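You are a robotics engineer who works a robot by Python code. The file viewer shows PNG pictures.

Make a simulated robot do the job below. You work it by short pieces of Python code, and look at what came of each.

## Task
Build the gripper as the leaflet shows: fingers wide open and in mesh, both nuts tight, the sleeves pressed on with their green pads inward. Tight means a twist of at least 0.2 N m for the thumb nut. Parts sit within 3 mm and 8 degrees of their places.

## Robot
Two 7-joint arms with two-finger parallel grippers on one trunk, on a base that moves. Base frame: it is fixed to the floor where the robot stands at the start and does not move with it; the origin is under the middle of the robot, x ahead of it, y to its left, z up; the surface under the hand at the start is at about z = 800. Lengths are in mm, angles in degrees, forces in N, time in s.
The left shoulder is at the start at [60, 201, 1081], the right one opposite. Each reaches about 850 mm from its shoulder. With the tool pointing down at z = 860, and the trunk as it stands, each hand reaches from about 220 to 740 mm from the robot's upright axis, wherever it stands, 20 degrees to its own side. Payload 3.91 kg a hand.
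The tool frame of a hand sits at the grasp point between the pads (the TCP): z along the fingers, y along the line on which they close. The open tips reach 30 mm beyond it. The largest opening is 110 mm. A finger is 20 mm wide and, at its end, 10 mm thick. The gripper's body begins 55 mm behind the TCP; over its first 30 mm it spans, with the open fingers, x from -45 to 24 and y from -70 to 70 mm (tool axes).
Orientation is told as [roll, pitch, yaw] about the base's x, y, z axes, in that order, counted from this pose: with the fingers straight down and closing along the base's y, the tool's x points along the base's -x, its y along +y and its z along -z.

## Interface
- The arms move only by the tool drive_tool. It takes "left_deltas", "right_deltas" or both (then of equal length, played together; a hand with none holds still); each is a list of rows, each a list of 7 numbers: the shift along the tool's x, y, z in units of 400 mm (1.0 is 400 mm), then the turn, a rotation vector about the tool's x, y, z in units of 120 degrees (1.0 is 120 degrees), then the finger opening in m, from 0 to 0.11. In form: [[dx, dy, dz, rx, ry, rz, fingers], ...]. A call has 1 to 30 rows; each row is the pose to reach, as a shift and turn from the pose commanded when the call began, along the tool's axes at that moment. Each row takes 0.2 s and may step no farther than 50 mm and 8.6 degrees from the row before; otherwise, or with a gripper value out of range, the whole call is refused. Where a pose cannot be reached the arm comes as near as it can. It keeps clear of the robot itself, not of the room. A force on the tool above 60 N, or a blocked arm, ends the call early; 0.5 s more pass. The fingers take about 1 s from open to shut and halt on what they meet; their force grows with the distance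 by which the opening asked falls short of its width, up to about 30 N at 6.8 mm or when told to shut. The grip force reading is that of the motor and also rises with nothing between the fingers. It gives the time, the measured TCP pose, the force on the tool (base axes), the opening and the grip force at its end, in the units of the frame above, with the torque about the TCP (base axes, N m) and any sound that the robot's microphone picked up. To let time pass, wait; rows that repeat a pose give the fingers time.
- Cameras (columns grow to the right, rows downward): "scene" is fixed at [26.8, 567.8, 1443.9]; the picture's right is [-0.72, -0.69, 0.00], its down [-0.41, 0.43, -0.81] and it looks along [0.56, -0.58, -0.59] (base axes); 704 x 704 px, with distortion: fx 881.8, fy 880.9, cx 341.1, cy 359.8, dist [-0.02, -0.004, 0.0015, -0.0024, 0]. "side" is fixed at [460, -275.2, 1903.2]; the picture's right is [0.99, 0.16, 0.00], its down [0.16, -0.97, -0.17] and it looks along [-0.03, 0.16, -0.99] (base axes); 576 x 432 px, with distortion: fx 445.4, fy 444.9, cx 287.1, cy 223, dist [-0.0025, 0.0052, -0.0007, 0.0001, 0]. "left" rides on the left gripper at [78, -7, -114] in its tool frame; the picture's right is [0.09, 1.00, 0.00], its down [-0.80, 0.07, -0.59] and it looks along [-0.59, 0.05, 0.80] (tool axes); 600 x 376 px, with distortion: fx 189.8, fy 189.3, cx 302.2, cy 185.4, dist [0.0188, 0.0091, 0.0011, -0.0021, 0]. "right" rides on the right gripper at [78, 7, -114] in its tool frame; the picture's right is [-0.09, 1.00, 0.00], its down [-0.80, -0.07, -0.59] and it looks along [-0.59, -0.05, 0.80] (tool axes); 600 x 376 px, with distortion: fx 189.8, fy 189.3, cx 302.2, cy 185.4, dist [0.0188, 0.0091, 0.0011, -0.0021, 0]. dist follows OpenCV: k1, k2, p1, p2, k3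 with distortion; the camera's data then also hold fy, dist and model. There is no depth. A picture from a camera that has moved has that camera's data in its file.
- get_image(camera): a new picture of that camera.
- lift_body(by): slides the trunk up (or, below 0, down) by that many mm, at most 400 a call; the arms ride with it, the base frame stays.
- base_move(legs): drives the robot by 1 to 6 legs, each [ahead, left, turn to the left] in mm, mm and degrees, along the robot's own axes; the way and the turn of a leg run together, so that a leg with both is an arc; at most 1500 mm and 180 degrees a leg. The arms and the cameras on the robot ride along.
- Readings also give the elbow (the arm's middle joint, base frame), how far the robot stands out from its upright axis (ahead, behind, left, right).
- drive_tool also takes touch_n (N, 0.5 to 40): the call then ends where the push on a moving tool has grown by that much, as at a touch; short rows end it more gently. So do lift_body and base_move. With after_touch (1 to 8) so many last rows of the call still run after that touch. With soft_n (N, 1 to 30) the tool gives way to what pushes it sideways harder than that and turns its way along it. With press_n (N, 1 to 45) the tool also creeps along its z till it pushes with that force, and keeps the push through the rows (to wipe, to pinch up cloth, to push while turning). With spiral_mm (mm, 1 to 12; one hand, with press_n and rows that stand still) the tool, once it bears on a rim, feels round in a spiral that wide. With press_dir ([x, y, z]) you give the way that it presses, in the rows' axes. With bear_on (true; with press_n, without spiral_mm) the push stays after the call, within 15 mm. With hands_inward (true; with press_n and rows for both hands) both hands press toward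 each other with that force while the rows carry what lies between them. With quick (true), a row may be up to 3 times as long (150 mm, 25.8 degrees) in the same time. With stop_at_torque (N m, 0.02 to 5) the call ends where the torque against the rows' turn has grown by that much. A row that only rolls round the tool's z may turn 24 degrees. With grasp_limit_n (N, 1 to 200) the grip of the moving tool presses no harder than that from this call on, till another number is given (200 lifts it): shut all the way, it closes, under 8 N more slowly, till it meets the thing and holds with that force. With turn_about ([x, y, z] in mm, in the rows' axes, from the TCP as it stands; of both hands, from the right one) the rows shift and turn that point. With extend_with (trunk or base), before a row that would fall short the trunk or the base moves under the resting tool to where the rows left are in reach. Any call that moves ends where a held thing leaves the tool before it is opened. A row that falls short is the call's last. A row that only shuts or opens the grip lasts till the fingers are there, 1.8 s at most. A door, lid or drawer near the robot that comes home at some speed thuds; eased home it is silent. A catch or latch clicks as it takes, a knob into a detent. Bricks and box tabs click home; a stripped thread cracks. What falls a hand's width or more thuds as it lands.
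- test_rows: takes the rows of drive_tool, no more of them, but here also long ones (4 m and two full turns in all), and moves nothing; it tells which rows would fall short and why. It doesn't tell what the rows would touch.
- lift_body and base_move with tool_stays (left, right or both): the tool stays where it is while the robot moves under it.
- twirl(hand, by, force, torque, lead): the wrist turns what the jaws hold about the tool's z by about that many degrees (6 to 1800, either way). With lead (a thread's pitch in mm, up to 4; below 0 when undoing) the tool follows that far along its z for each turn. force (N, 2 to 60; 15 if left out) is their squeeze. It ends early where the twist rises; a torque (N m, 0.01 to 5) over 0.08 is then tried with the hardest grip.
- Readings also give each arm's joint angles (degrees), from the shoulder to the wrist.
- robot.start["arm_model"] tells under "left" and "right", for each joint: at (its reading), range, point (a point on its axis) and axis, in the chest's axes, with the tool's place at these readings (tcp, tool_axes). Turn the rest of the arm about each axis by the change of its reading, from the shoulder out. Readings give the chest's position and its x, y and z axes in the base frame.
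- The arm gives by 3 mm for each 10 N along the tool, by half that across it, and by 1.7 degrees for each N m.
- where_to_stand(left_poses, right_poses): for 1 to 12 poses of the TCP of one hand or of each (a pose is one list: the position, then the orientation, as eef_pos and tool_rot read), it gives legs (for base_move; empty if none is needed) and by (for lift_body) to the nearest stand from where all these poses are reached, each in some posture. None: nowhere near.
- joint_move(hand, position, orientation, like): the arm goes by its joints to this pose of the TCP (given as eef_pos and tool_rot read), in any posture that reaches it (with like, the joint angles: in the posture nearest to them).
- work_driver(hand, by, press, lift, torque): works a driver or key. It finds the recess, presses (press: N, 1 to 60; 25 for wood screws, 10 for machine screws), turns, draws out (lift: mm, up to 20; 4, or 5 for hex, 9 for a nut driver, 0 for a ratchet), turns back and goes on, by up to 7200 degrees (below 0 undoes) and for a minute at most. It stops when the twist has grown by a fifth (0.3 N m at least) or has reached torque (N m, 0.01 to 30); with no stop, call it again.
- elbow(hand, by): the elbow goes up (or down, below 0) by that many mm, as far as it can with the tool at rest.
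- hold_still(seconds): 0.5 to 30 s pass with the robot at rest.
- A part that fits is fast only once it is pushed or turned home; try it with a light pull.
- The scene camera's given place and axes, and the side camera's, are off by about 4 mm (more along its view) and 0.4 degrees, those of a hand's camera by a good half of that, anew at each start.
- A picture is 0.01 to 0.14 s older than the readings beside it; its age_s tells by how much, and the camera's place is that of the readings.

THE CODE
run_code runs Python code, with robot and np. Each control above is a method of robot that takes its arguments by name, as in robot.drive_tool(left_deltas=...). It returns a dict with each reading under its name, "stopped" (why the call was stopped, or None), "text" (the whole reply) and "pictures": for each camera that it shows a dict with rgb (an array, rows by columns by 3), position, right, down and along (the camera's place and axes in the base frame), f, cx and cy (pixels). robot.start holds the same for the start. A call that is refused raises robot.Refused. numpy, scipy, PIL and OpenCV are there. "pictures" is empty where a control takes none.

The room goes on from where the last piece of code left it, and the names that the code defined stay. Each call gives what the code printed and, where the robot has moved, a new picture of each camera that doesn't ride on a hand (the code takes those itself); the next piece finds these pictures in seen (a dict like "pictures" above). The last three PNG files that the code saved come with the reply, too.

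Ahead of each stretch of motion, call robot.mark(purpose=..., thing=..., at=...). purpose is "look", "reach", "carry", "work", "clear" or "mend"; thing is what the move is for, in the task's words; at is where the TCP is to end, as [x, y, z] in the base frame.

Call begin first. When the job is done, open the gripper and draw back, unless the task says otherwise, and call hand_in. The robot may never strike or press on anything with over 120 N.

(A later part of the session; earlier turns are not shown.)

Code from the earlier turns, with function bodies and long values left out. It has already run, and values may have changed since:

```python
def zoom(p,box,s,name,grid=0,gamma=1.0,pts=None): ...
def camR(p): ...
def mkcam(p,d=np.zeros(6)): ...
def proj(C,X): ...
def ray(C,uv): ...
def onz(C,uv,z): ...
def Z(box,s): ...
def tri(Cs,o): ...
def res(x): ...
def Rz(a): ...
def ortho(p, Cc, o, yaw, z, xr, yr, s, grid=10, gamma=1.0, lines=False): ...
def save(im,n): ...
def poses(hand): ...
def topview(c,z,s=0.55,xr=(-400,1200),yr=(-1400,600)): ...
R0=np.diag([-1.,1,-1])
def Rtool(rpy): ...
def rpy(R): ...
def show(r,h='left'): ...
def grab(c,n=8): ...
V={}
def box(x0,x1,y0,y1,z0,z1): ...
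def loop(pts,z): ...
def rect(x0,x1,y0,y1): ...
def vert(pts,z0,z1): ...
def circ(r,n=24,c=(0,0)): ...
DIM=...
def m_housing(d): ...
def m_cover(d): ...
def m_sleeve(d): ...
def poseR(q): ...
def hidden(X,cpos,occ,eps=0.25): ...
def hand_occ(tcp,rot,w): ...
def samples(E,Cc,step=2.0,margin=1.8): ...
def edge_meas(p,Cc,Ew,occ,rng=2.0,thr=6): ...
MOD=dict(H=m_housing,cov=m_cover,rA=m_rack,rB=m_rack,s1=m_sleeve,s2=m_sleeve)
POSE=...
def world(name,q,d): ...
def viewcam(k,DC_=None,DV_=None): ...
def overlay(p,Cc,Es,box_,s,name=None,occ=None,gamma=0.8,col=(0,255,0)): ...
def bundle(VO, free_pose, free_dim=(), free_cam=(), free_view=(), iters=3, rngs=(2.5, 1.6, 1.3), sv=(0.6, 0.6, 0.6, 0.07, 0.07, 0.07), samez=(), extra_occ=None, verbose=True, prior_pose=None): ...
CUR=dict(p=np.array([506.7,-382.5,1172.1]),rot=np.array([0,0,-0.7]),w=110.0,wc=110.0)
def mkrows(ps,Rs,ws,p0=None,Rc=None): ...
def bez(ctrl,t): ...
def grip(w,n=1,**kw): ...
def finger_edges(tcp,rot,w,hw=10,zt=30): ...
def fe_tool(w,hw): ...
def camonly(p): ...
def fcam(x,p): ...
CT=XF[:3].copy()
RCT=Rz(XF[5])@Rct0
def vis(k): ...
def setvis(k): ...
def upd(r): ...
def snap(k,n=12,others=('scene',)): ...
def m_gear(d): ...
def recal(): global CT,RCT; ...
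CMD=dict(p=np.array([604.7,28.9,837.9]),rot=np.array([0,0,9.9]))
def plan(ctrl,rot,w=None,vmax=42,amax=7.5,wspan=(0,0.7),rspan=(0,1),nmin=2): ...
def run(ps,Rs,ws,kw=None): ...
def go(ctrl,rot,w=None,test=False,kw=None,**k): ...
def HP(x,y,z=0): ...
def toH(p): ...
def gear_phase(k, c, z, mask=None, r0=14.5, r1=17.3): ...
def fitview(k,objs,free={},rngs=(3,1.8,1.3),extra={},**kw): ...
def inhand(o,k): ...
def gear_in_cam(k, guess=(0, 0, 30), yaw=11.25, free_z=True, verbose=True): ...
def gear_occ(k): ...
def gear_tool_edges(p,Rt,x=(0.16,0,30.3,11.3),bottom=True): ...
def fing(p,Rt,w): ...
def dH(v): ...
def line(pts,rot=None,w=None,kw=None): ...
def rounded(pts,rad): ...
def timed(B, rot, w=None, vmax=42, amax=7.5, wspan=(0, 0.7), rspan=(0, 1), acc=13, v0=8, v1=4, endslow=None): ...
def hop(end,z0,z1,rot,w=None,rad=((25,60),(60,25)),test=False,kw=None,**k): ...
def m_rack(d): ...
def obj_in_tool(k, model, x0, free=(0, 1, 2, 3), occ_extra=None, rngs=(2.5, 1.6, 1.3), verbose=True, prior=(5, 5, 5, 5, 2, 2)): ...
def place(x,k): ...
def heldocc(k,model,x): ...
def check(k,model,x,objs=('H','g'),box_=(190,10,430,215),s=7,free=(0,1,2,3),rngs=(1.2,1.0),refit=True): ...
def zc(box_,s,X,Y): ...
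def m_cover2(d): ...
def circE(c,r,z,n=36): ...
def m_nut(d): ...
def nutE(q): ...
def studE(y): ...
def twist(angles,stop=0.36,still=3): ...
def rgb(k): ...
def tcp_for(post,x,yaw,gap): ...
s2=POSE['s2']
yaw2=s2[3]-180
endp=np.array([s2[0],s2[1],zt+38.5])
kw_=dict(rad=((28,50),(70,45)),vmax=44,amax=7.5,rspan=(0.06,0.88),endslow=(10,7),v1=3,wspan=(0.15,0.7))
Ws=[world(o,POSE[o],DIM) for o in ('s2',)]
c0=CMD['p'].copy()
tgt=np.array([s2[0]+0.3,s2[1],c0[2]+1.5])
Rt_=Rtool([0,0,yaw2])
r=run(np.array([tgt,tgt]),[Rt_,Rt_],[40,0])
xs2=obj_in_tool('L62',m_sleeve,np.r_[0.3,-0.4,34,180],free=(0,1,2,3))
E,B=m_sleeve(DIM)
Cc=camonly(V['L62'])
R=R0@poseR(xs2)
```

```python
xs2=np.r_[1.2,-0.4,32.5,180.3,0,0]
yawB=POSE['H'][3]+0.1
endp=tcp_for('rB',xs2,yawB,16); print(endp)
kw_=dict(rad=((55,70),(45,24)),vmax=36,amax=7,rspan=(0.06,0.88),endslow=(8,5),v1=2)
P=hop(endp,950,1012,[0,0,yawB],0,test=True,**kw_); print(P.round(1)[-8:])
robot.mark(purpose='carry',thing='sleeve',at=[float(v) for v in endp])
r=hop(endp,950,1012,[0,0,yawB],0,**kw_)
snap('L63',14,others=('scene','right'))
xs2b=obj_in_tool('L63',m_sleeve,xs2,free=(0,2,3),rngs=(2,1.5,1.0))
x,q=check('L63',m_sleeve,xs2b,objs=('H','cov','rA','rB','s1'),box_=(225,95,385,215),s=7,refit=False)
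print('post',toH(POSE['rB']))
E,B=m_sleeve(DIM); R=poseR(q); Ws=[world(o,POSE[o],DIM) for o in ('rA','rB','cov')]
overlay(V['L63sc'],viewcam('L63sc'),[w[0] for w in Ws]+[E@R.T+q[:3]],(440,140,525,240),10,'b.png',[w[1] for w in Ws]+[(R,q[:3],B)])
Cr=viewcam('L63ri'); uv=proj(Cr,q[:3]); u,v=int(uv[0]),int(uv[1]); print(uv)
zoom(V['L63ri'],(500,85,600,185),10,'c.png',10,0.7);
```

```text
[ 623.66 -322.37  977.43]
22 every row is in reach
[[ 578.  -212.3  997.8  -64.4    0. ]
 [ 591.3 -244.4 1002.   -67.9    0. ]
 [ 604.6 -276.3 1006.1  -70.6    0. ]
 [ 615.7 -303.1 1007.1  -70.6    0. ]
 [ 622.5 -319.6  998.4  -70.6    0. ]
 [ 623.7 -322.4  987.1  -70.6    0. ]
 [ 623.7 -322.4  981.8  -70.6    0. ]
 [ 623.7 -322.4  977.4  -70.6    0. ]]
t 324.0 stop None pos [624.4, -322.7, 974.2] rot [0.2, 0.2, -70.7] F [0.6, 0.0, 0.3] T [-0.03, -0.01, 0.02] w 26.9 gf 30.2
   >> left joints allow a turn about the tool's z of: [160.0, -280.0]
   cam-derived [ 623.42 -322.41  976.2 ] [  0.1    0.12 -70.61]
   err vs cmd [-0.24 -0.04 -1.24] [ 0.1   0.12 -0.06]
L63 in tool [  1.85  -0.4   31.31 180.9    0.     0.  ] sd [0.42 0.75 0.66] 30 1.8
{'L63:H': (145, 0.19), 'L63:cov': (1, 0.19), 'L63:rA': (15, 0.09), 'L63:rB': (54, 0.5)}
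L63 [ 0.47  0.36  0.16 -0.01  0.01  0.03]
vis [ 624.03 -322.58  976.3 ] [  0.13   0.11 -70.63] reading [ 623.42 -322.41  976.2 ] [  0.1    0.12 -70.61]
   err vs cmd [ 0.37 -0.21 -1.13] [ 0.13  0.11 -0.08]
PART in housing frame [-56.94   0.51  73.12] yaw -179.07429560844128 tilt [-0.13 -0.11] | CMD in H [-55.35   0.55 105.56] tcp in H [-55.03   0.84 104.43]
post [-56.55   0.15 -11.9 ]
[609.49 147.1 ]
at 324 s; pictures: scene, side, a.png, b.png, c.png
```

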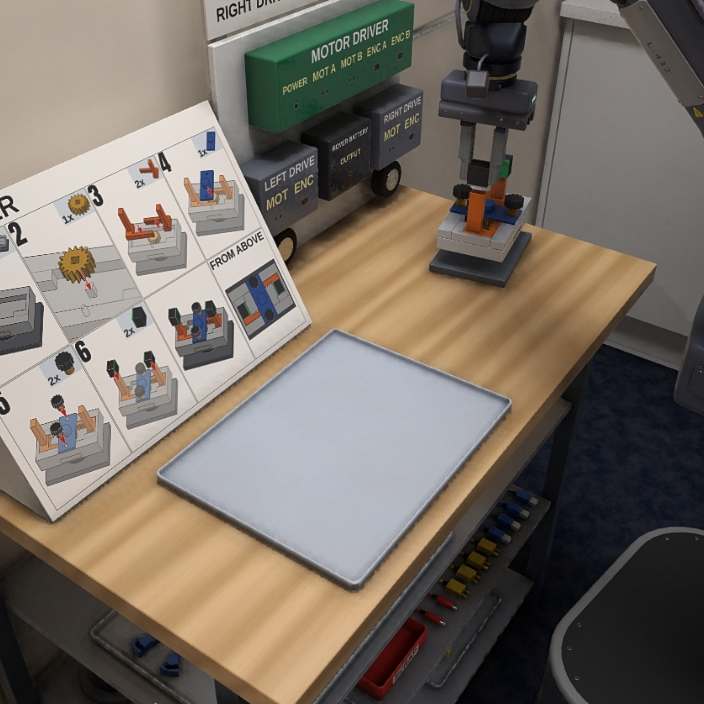

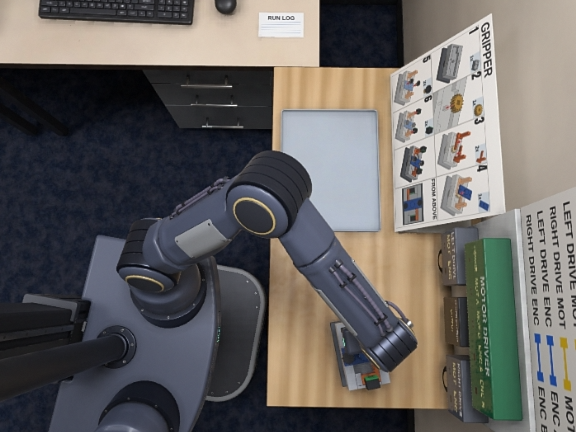

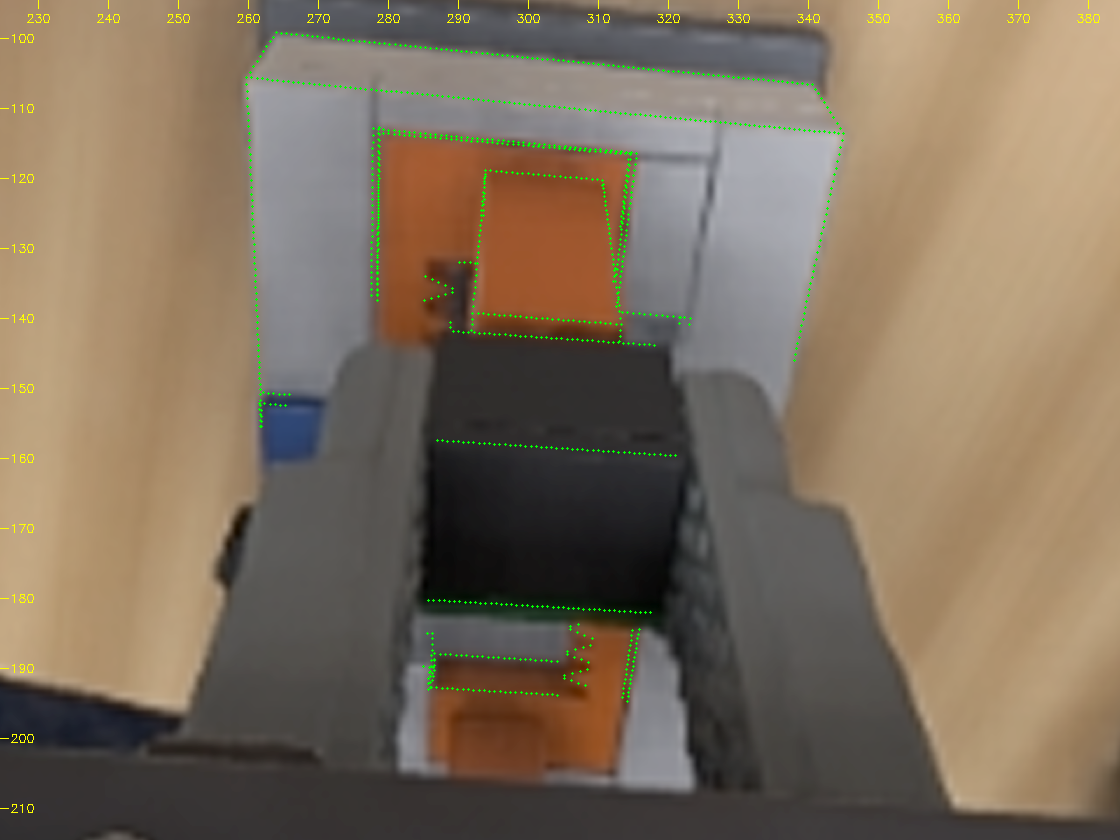

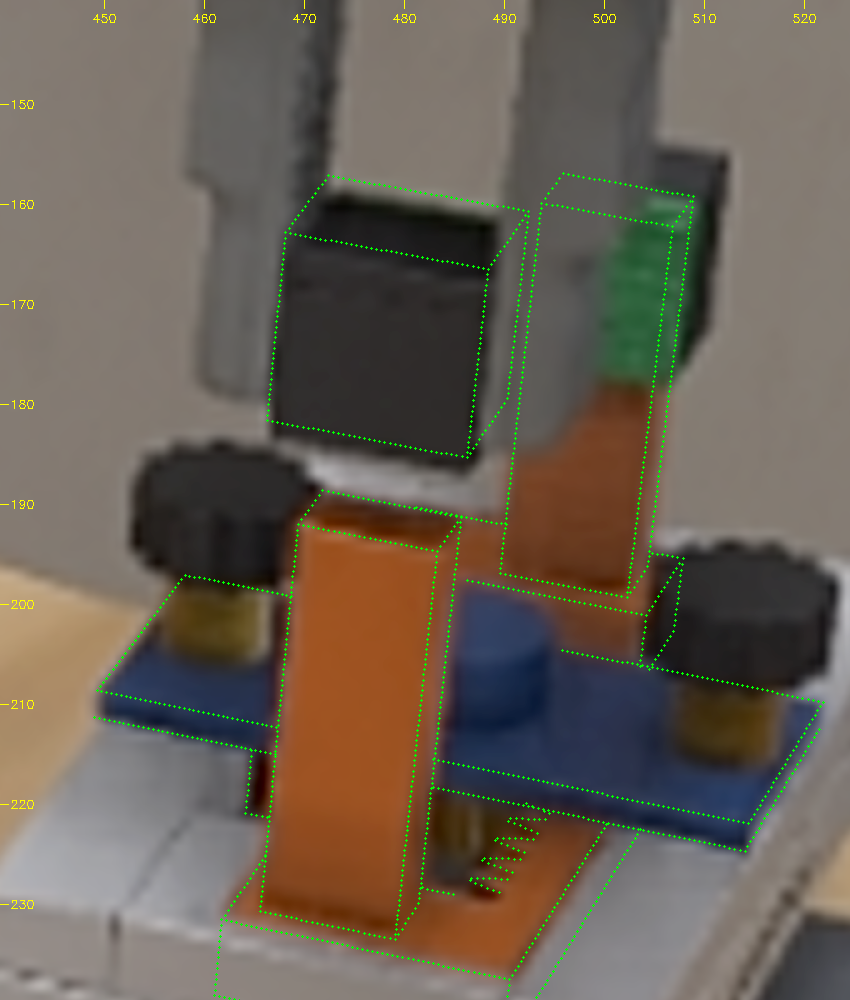

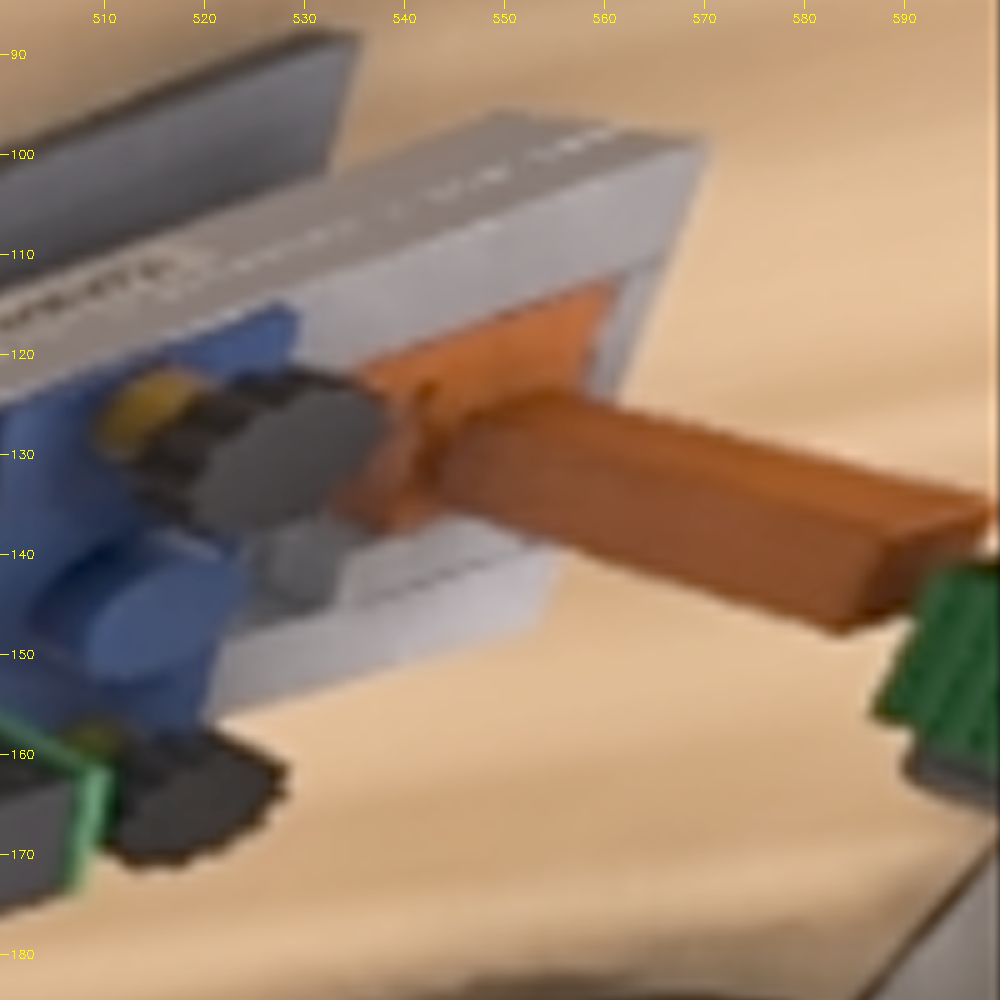

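```python
POSE['s2_0']=POSE['s2'].copy(); MOD['s2_0']=MOD['s2']
POSE['s2']=q[:4].copy()+[0,0,-1,0]
ho=hand_occ(V['L63']['tcp'],V['L63']['rot'],V['L63']['w'])
M=bundle({k:['H','cov','rA','rB','s1','s2'] for k in ('L63','L63sc')},{'rB':[0,1,3],'s2':[0,1,2,3]},(),(),[],iters=3,rngs=(1.8,1.4,1.2),extra_occ={'L63sc':[ho]})
for o in ('rB','s2'): print(o,toH(POSE[o]),POSE[o][3]-POSE['H'][3])
inhand('s2','L63')
Ws=[world(o,POSE[o],DIM) for o in ('H','cov','rA','rB','s1','s2')]
a=overlay(V['L63'],viewcam('L63'),[w[0] for w in Ws],(270,105,340,190),12,None,[w[1] for w in Ws],gamma=0.6)
b=zoom(V['L63'],(270,105,340,190),12,None,10,0.6); save(np.hstack([a,b]),'a.png')
overlay(V['L63sc'],viewcam('L63sc'),[w[0] for w in Ws[3:]],(455,150,505,240),11,'b.png',[w[1] for w in Ws],gamma=0.6);
```

```text
{'L63:H': (150, 0.19), 'L63:cov': (1, 0.19), 'L63:rA': (16, 0.1), 'L63:rB': (50, 0.29), 'L63:s2': (26, 0.46), 'L63sc:H': (190, 0.28), 'L63sc:cov': (67, 0.29), 'L63sc:rA': (15, 0.36), 'L63sc:rB': (75, 0.28), 'L63sc:s1': (14, 0.13), 'L63sc:s2': (25, 0.31)}
rB [ 622.75 -321.62  859.97  106.43] sd [0.19 0.18 0.96]
s2 [ 623.45 -321.85  942.74  110.19] sd [9.39 3.47 0.41 1.7 ]
rB [-56.36  -0.06 -11.9 ] 177.08015098870493
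s2 [-55.9    0.52  70.87] 180.83678451975203
s2 in tool [ 0.81 -0.39 33.56] yaw rel 180.8118490359171
at 324 s; pictures: a.png, b.png
```

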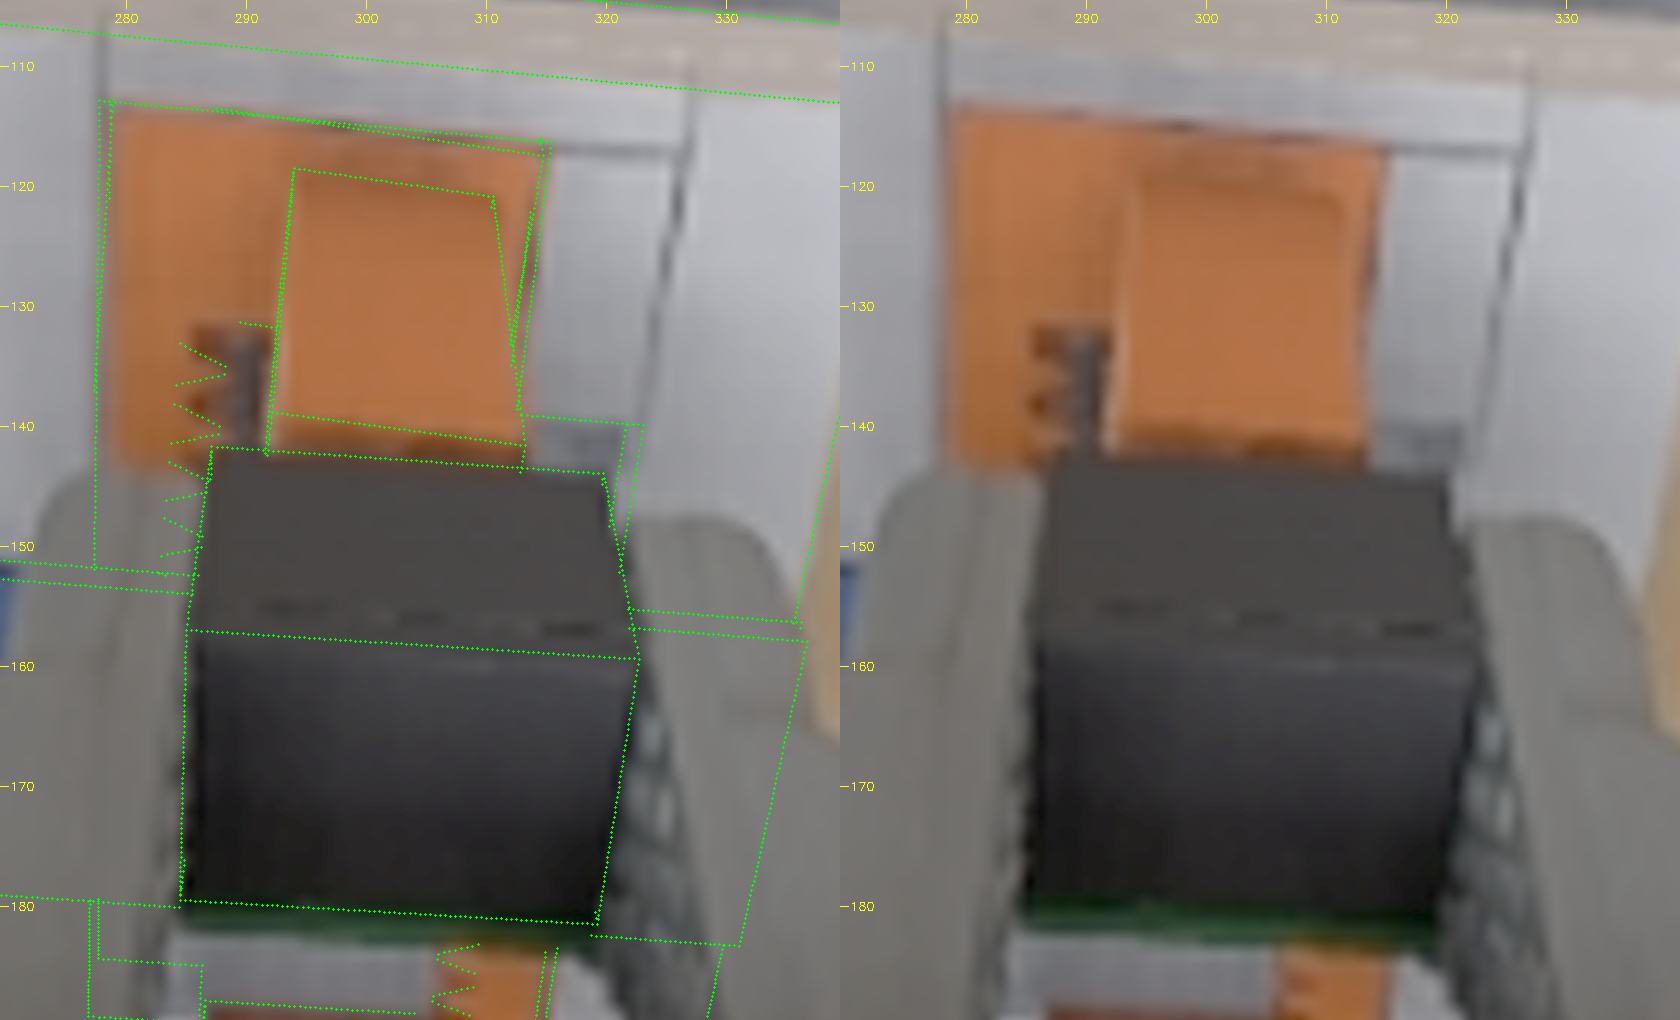

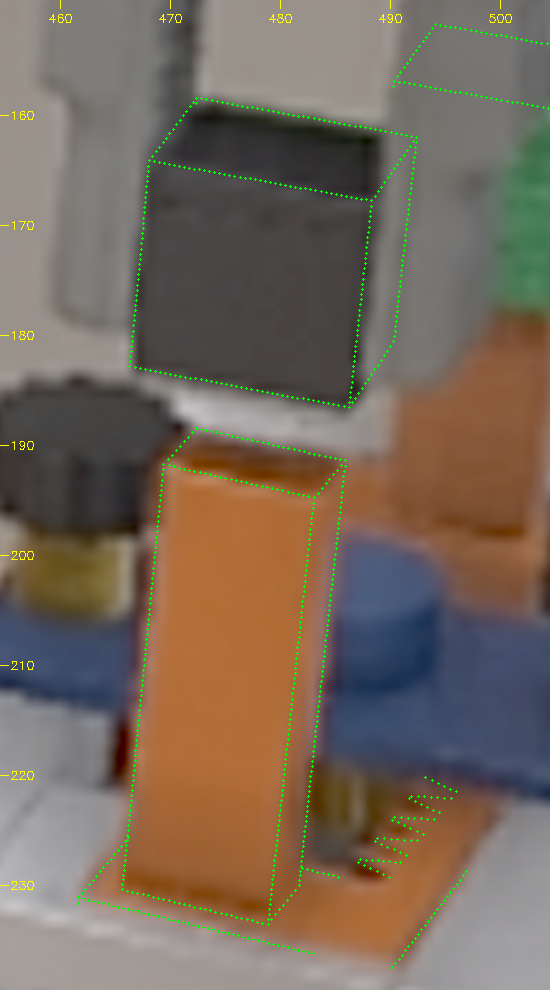

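```python
POSE['rB']=np.r_[HP(-56.45,0.15,-11.9),POSE['H'][3]+180.3]
c0=CMD['p'].copy(); d=dH([-0.3,-0.3,0])
robot.mark(purpose='work',thing='sleeve',at=[float(v) for v in c0+d+[0,0,-36]])
r=line([c0+d*0.6+[0,0,-4],c0+d+[0,0,-8.5],c0+d+[0,0,-11.5]],CMD['rot']+[0,0,-0.4],0)
r=robot.drive_tool(left_deltas=[[0,0,0,0,0,0,0.0]]*3,press_n=22,spiral_mm=2); upd(r); print(r['text'][:330])
snap('L64',14,others=('scene','right'))
xs2c=obj_in_tool('L64',m_sleeve,np.r_[1.1,-0.4,33,180.7,0,0],free=(0,2,3),rngs=(2,1.5,1.0))
x,q=check('L64',m_sleeve,xs2c,objs=('H','cov','rA','rB','s1'),box_=(225,95,385,215),s=6,refit=False)
E,B=m_sleeve(DIM); R=poseR(q); Ws=[world(o,POSE[o],DIM) for o in ('rA','rB','cov')]
overlay(V['L64sc'],viewcam('L64sc'),[w[0] for w in Ws]+[E@R.T+q[:3]],(440,140,525,240),10,'b.png',[w[1] for w in Ws]+[(R,q[:3],B)]);
```

```text
t 325.0 stop None pos [623.1, -321.4, 961.0] rot [0.1, 0.2, -70.7] F [0.3, 0.1, 0.7] T [-0.02, 0.0, 0.0] w 26.9 gf 29.8
   >> left joints allow a turn about the tool's z of: [160.0, -280.0]
   cam-derived [ 624.94 -320.91  964.01] [  0.05   0.18 -70.56]
   err vs cmd [ 1.67  1.28 -1.92] [0.05 0.18 0.39]
t 328.0 stop stopped in row 3 (left hand): it sank and bears again, or is held from two sides; the commanded pose is now the measured one pos [624.0, -320.9, 939.8] rot [-0.6, -0.6, -70.7] F [-0.5, -0.4, 1.1] T [-0.07, 0.02, 0.01] w 26.9 gf 30.0
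   >> left joints allow a turn about the tool's z of: [160.0, -280.0]
   >> the left tool went since the first touch: [0.5, 0.6, -0.6]
   >> heard: snap
   >> stopped in row 3 (left hand): it sank and bears again, or is held from two sides; the commanded pose is now the measured one
   cam-derived [ 623.53 -322.04  942.42] [ -0.47  -0.69 -70.73]
t: 328.0
left_eef_pos: [624.0, -320.9, 939.8]
left_tool_rot: [-0.6, -0.6, -70.7]
left_wrist_force: [-0.5, -0.4, 1.1]
left_mean force: [-0.64, -0.02, 3.83]
left_torque: [-0.07, 0.02, 0.01]
left_gripper_width: 26.9
left_finger_force: 30.0
left_joint angles: [2.3, 41.5, 20.1, 95.6, -39.1, 56.8, -30.8]
left_elbow: [421.0, -146.7, 13
L64 in tool [  1.73  -0.4   31.43 181.09   0.     0.  ] sd [0.33 0.63 0.6 ] 35 3.5
{'L64:H': (153, 0.2), 'L64:rB': (41, 0.58)}
L64 [ 0.59  0.15 -0.59  0.05  0.04  0.04]
vis [ 624.01 -321.45  942.91] [ -0.42  -0.63 -70.74] reading [ 623.53 -322.04  942.42] [ -0.47  -0.69 -70.73]
   err vs cmd [  0.74   0.74 -23.02] [-0.42 -0.63  0.21]
PART in housing frame [-57.48   0.56  39.6 ] yaw -179.00665257501237 tilt [0.43 0.62] | CMD in H [-55.65   0.25  94.06] tcp in H [-56.1    1.19  71.04]
at 328 s; pictures: scene, side, a.png, b.png
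```

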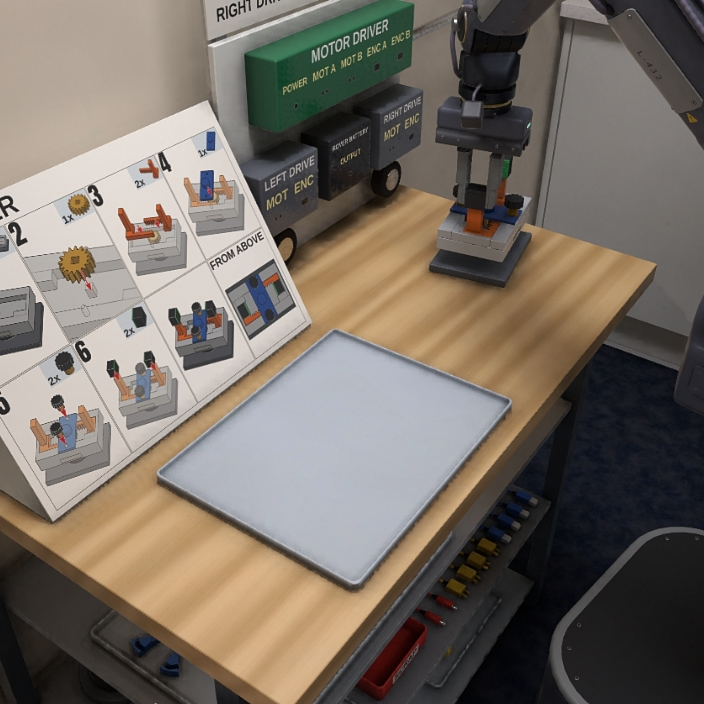

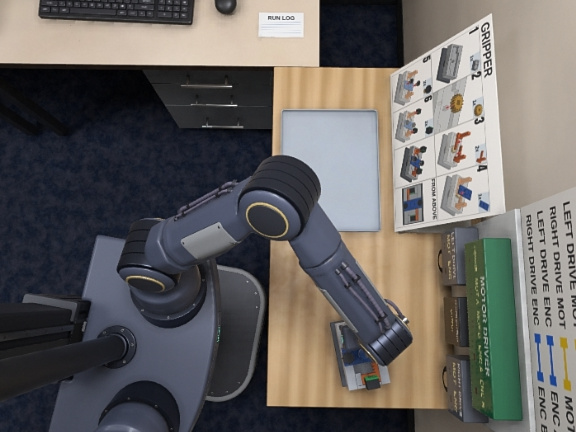

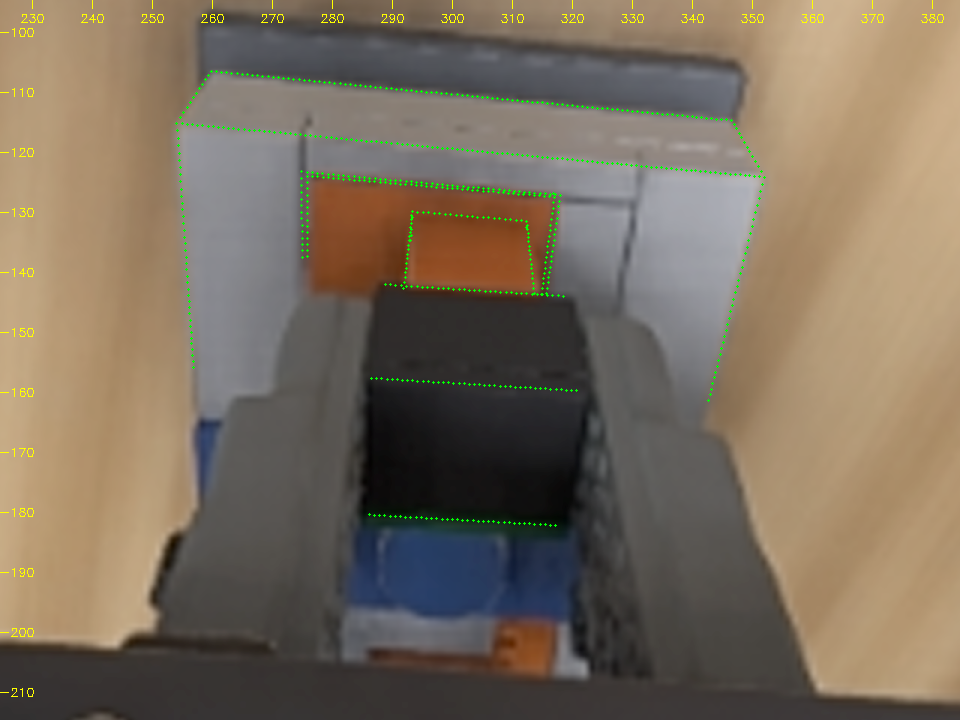

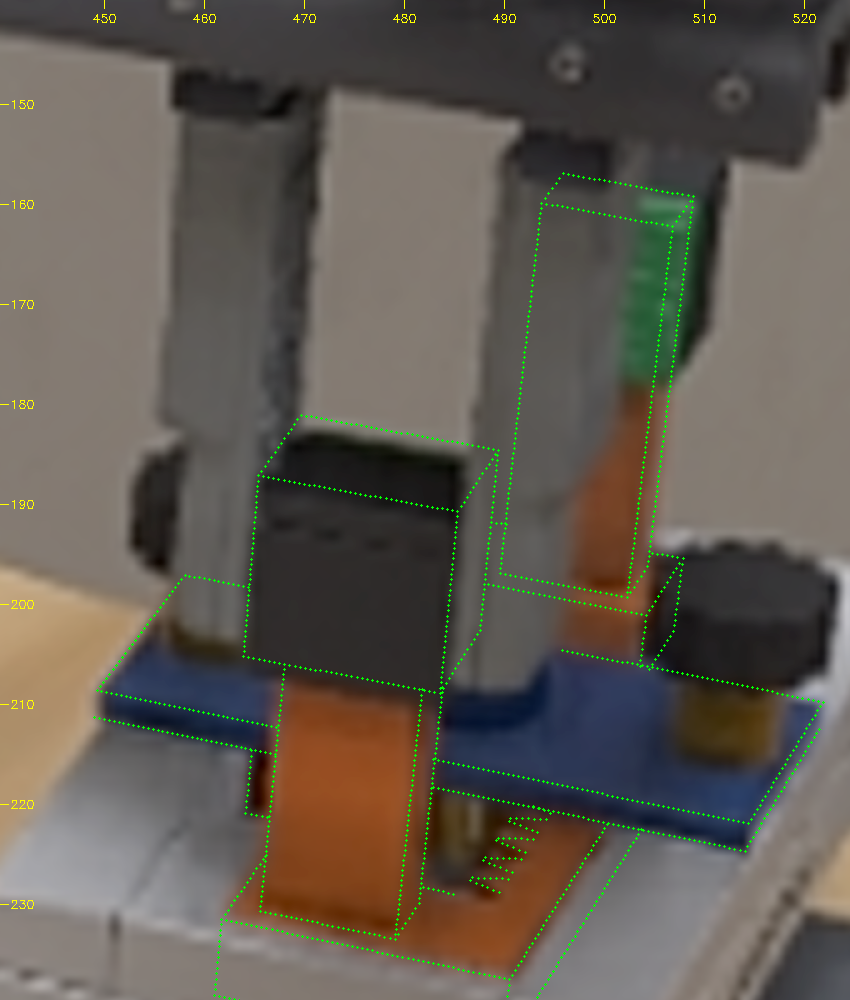

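```python
POSE['s2']=q[:4].copy(); POSE['s2'][2]-=2.3; POSE['s2'][:2]+=dH([1,0,0])[:2]
ho=hand_occ(V['L64']['tcp'],V['L64']['rot'],V['L64']['w'])
M=bundle({k:['H','cov','rA','rB','s1','s2'] for k in ('L64','L64sc')},{'s2':[0,1,2]},(),(),[],iters=3,rngs=(1.8,1.4,1.2),extra_occ={'L64sc':[ho]},prior_pose={'s2':[0.7,0.7,10,1]})
print(toH(POSE['s2']),toH(POSE['s1'])); inhand('s2','L64')
Ws=[world(o,POSE[o],DIM) for o in ('H','cov','rA','rB','s1','s2')]
a=overlay(V['L64sc'],viewcam('L64sc'),[w[0] for w in Ws[3:]],(455,170,505,240),12,None,[w[1] for w in Ws],gamma=0.6)
b=overlay(V['L63sc'],viewcam('L63sc'),[Ws[3][0]],(455,170,505,240),12,None,[w[1] for w in Ws[:4]],gamma=0.6); save(np.hstack([a,b]),'a.png')
zoom(V['L64ri'],(490,85,600,185),10,'b.png',10,0.7);
```

```text
{'L64:H': (154, 0.2), 'L64:rB': (38, 0.57), 'L64:s2': (35, 0.26), 'L64sc:H': (181, 0.27), 'L64sc:cov': (63, 0.24), 'L64sc:rA': (8, 0.13), 'L64sc:rB': (51, 0.38), 'L64sc:s1': (6, 0.09), 'L64sc:s2': (25, 0.14)}
s2 [ 623.29 -321.29  909.24  110.34] sd [0.66 0.34 0.39]
[-56.48   0.56  37.37] [55.47 -0.06 36.3 ]
s2 in tool [ 0.76 -0.38 33.66] yaw rel 181.085181425119
at 328 s; pictures: a.png, b.png
```

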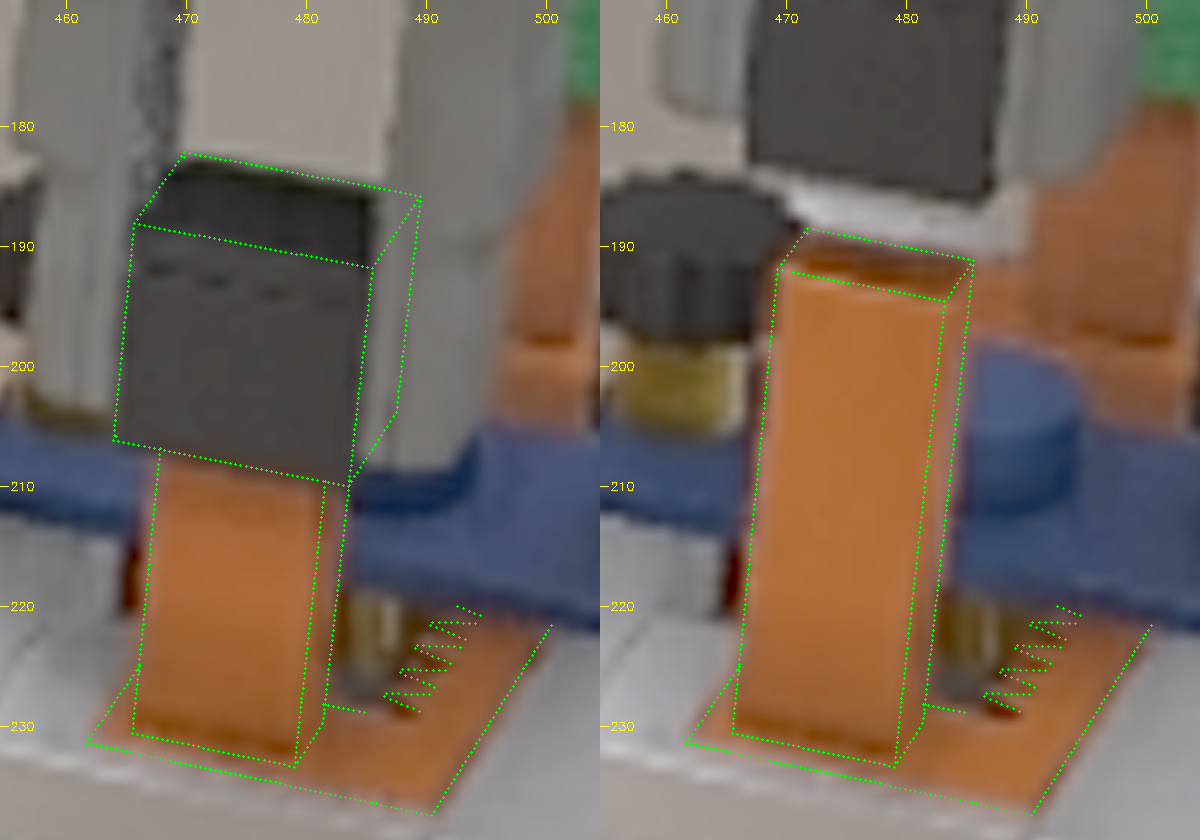

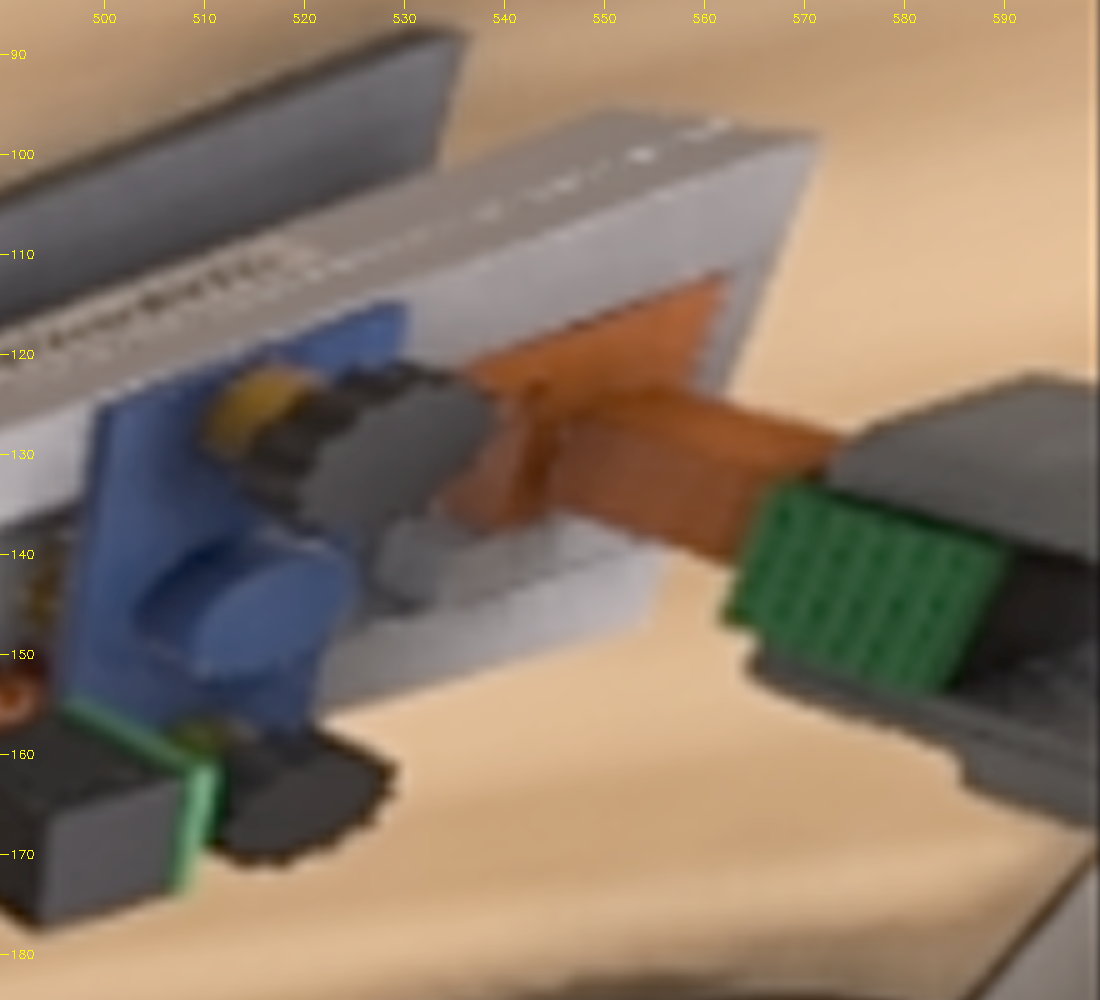

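```python
robot.mark(purpose='clear',thing='sleeve',at=[float(v) for v in CUR['p']])
r=grip(48)
snap('L65',14,others=('scene','right'))
fitview('L65',['H','rB'],extra_occ={'L65':[world(o,POSE[o],DIM)[1] for o in ('s2','s1','cov','rA')]})
ho=hand_occ(V['L65']['tcp'],V['L65']['rot'],V['L65']['w'])
M=bundle({k:['H','cov','rA','rB','s1','s2'] for k in ('L65','L65sc')},{'s2':[0,1,2,3]},(),(),[],iters=3,rngs=(1.8,1.4,1.2),extra_occ={'L65sc':[ho]})
print(toH(POSE['s2']),POSE['s2'][3]-POSE['H'][3])
Ws=[world(o,POSE[o],DIM) for o in ('H','cov','rA','rB','s1','s2')]
a=overlay(V['L65sc'],viewcam('L65sc'),[w[0] for w in Ws[3:]],(455,170,505,240),12,None,[w[1] for w in Ws],gamma=0.6)
b=zoom(V['L64sc'],(455,170,505,240),12,None,10,0.6); save(np.hstack([a,b]),'a.png')
overlay(V['L65'],viewcam('L65'),[w[0] for w in Ws],(225,95,385,215),6,'b.png',[w[1] for w in Ws]);
```

```text
t 329.0 stop None pos [624.3, -321.2, 939.4] rot [-0.6, -0.6, -70.7] F [0.0, -0.5, -0.6] T [-0.02, 0.04, 0.0] w 47.8 gf 0.1
   >> left joints allow a turn about the tool's z of: [160.0, -280.0]
   cam-derived [ 623.83 -322.38  941.98] [ -0.46  -0.66 -70.73]
{'L65:H': (156, 0.18), 'L65:rB': (53, 0.51)}
L65 [ 0.59 -0.18 -0.6   0.06  0.02  0.03]
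vis [ 624.16 -321.53  942.26] [ -0.43  -0.59 -70.75] reading [ 623.83 -322.38  941.98] [ -0.46  -0.66 -70.73]
   err vs cmd [  0.88   0.65 -23.67] [-0.43 -0.59  0.2 ]
{'L65:H': (157, 0.18), 'L65:cov': (15, 0.21), 'L65:rB': (50, 0.45), 'L65:s2': (68, 0.18), 'L65sc:H': (179, 0.28), 'L65sc:cov': (57, 0.22), 'L65sc:rA': (15, 0.24), 'L65sc:rB': (50, 0.37), 'L65sc:s1': (3, 0.17), 'L65sc:s2': (50, 0.47)}
s2 [ 622.66 -321.04  909.28  109.61] sd [0.15 0.24 0.37 0.9 ]
[-56.93   0.05  37.41] 180.25935289337826
at 329 s; pictures: scene, side, a.png, b.png
```

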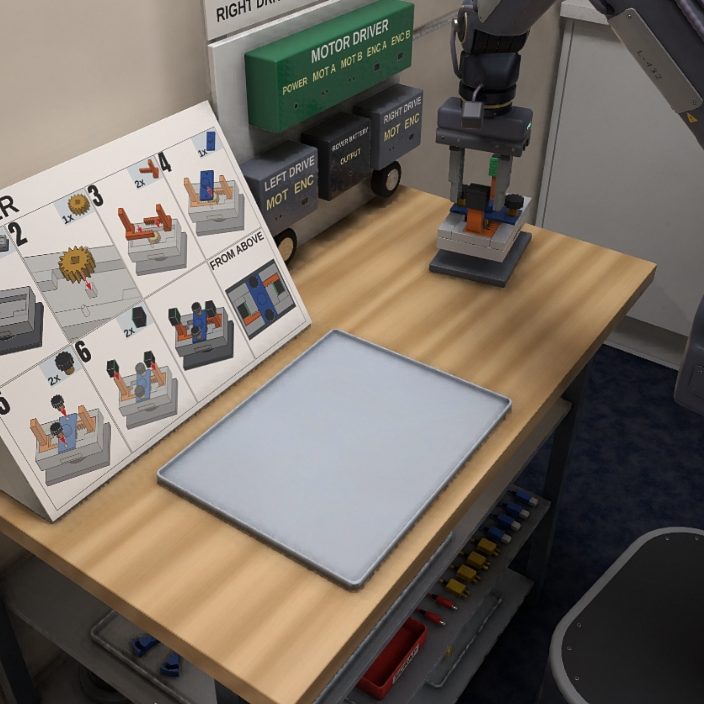

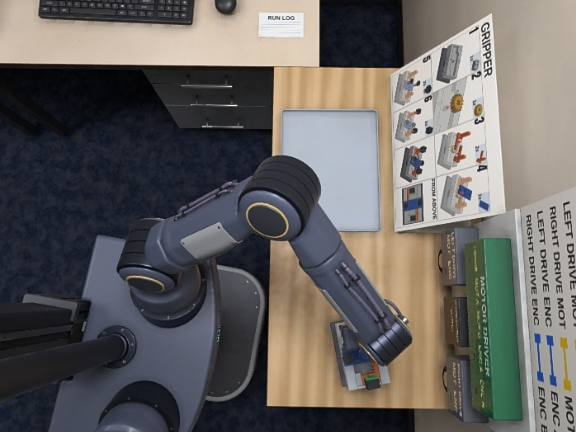

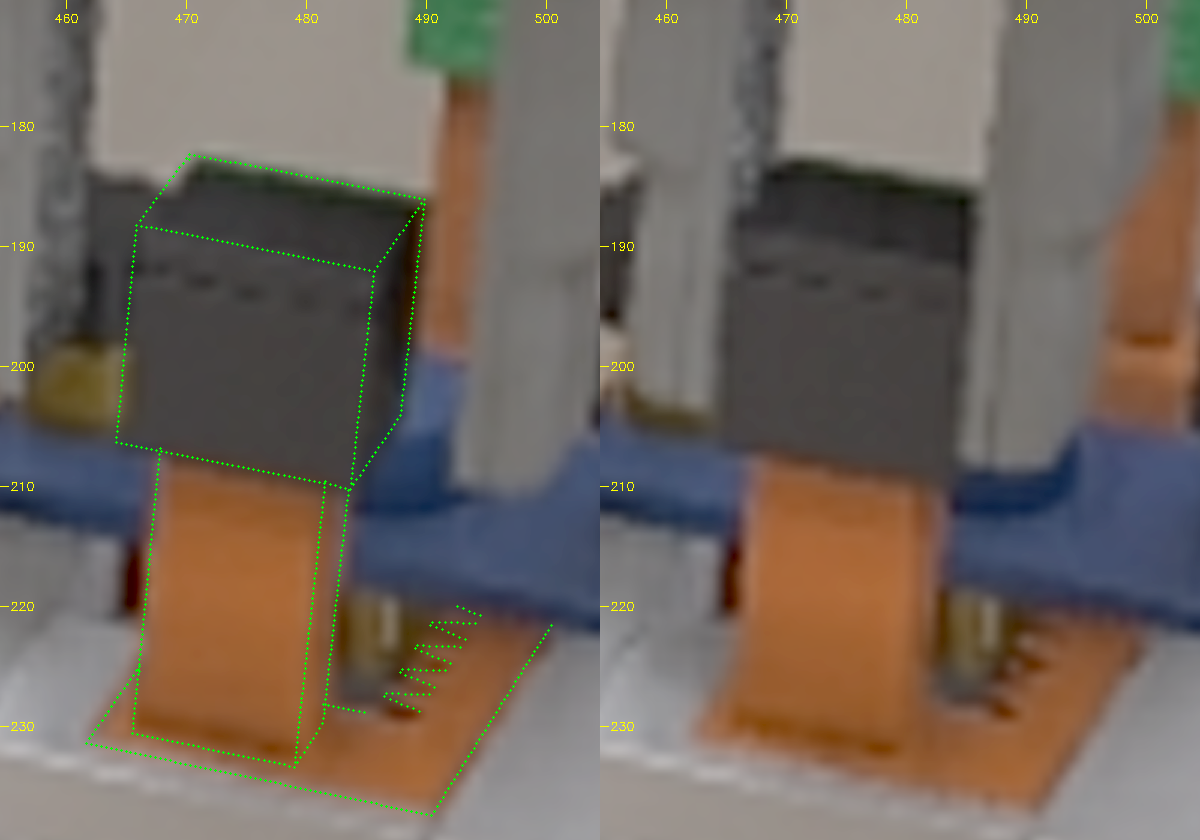

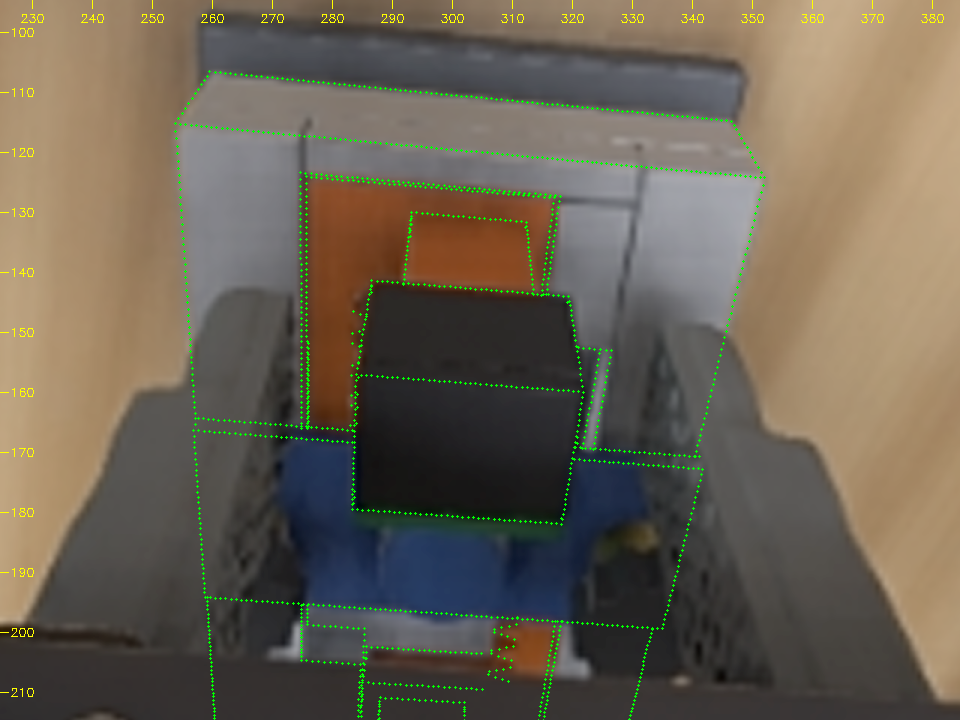

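```python
CMD.update(p=CUR['p'].copy(),rot=CUR['rot'].copy())
c0=CMD['p'].copy(); endp=np.array([560.,-235.,1070.])
B=rounded([c0,c0+[0,0,105],endp],((55,60),))
ps,Rs,ws=timed(B,[0,0,-70.65],110,vmax=36,wspan=(0.25,0.9),v1=4)
print(robot.test_rows(left_deltas=mkrows(ps,Rs,ws,CMD['p'],Rtool(CMD['rot'])))['text'])
robot.mark(purpose='clear',thing='gripper',at=[float(v) for v in endp])
r=run(ps,Rs,ws)
snap('L66',14,others=('scene','right','side'))
zoom(V['L66sc'],(420,135,550,295),7,'a.png',0,0.8)
zoom(V['L66'],(230,100,380,215),7,'b.png',0,0.8)
zoom(V['L66ri'],(440,80,600,200),7,'c.png',0,0.8);
```

```text
every row is in reach
t 331.0 stop None pos [557.5, -234.5, 1069.1] rot [0.2, -0.3, -70.6] F [0.2, 0.3, 0.1] T [-0.02, 0.0, -0.03] w 110.0 gf 0.1
   >> left joints allow a turn about the tool's z of: [130.0, -230.0]
   cam-derived [ 559.3  -233.7  1069.74] [  0.15  -0.28 -70.74]
   err vs cmd [-0.7   1.3  -0.26] [ 0.15 -0.28 -0.09]
at 331 s; pictures: scene, side, a.png, b.png, c.png
```

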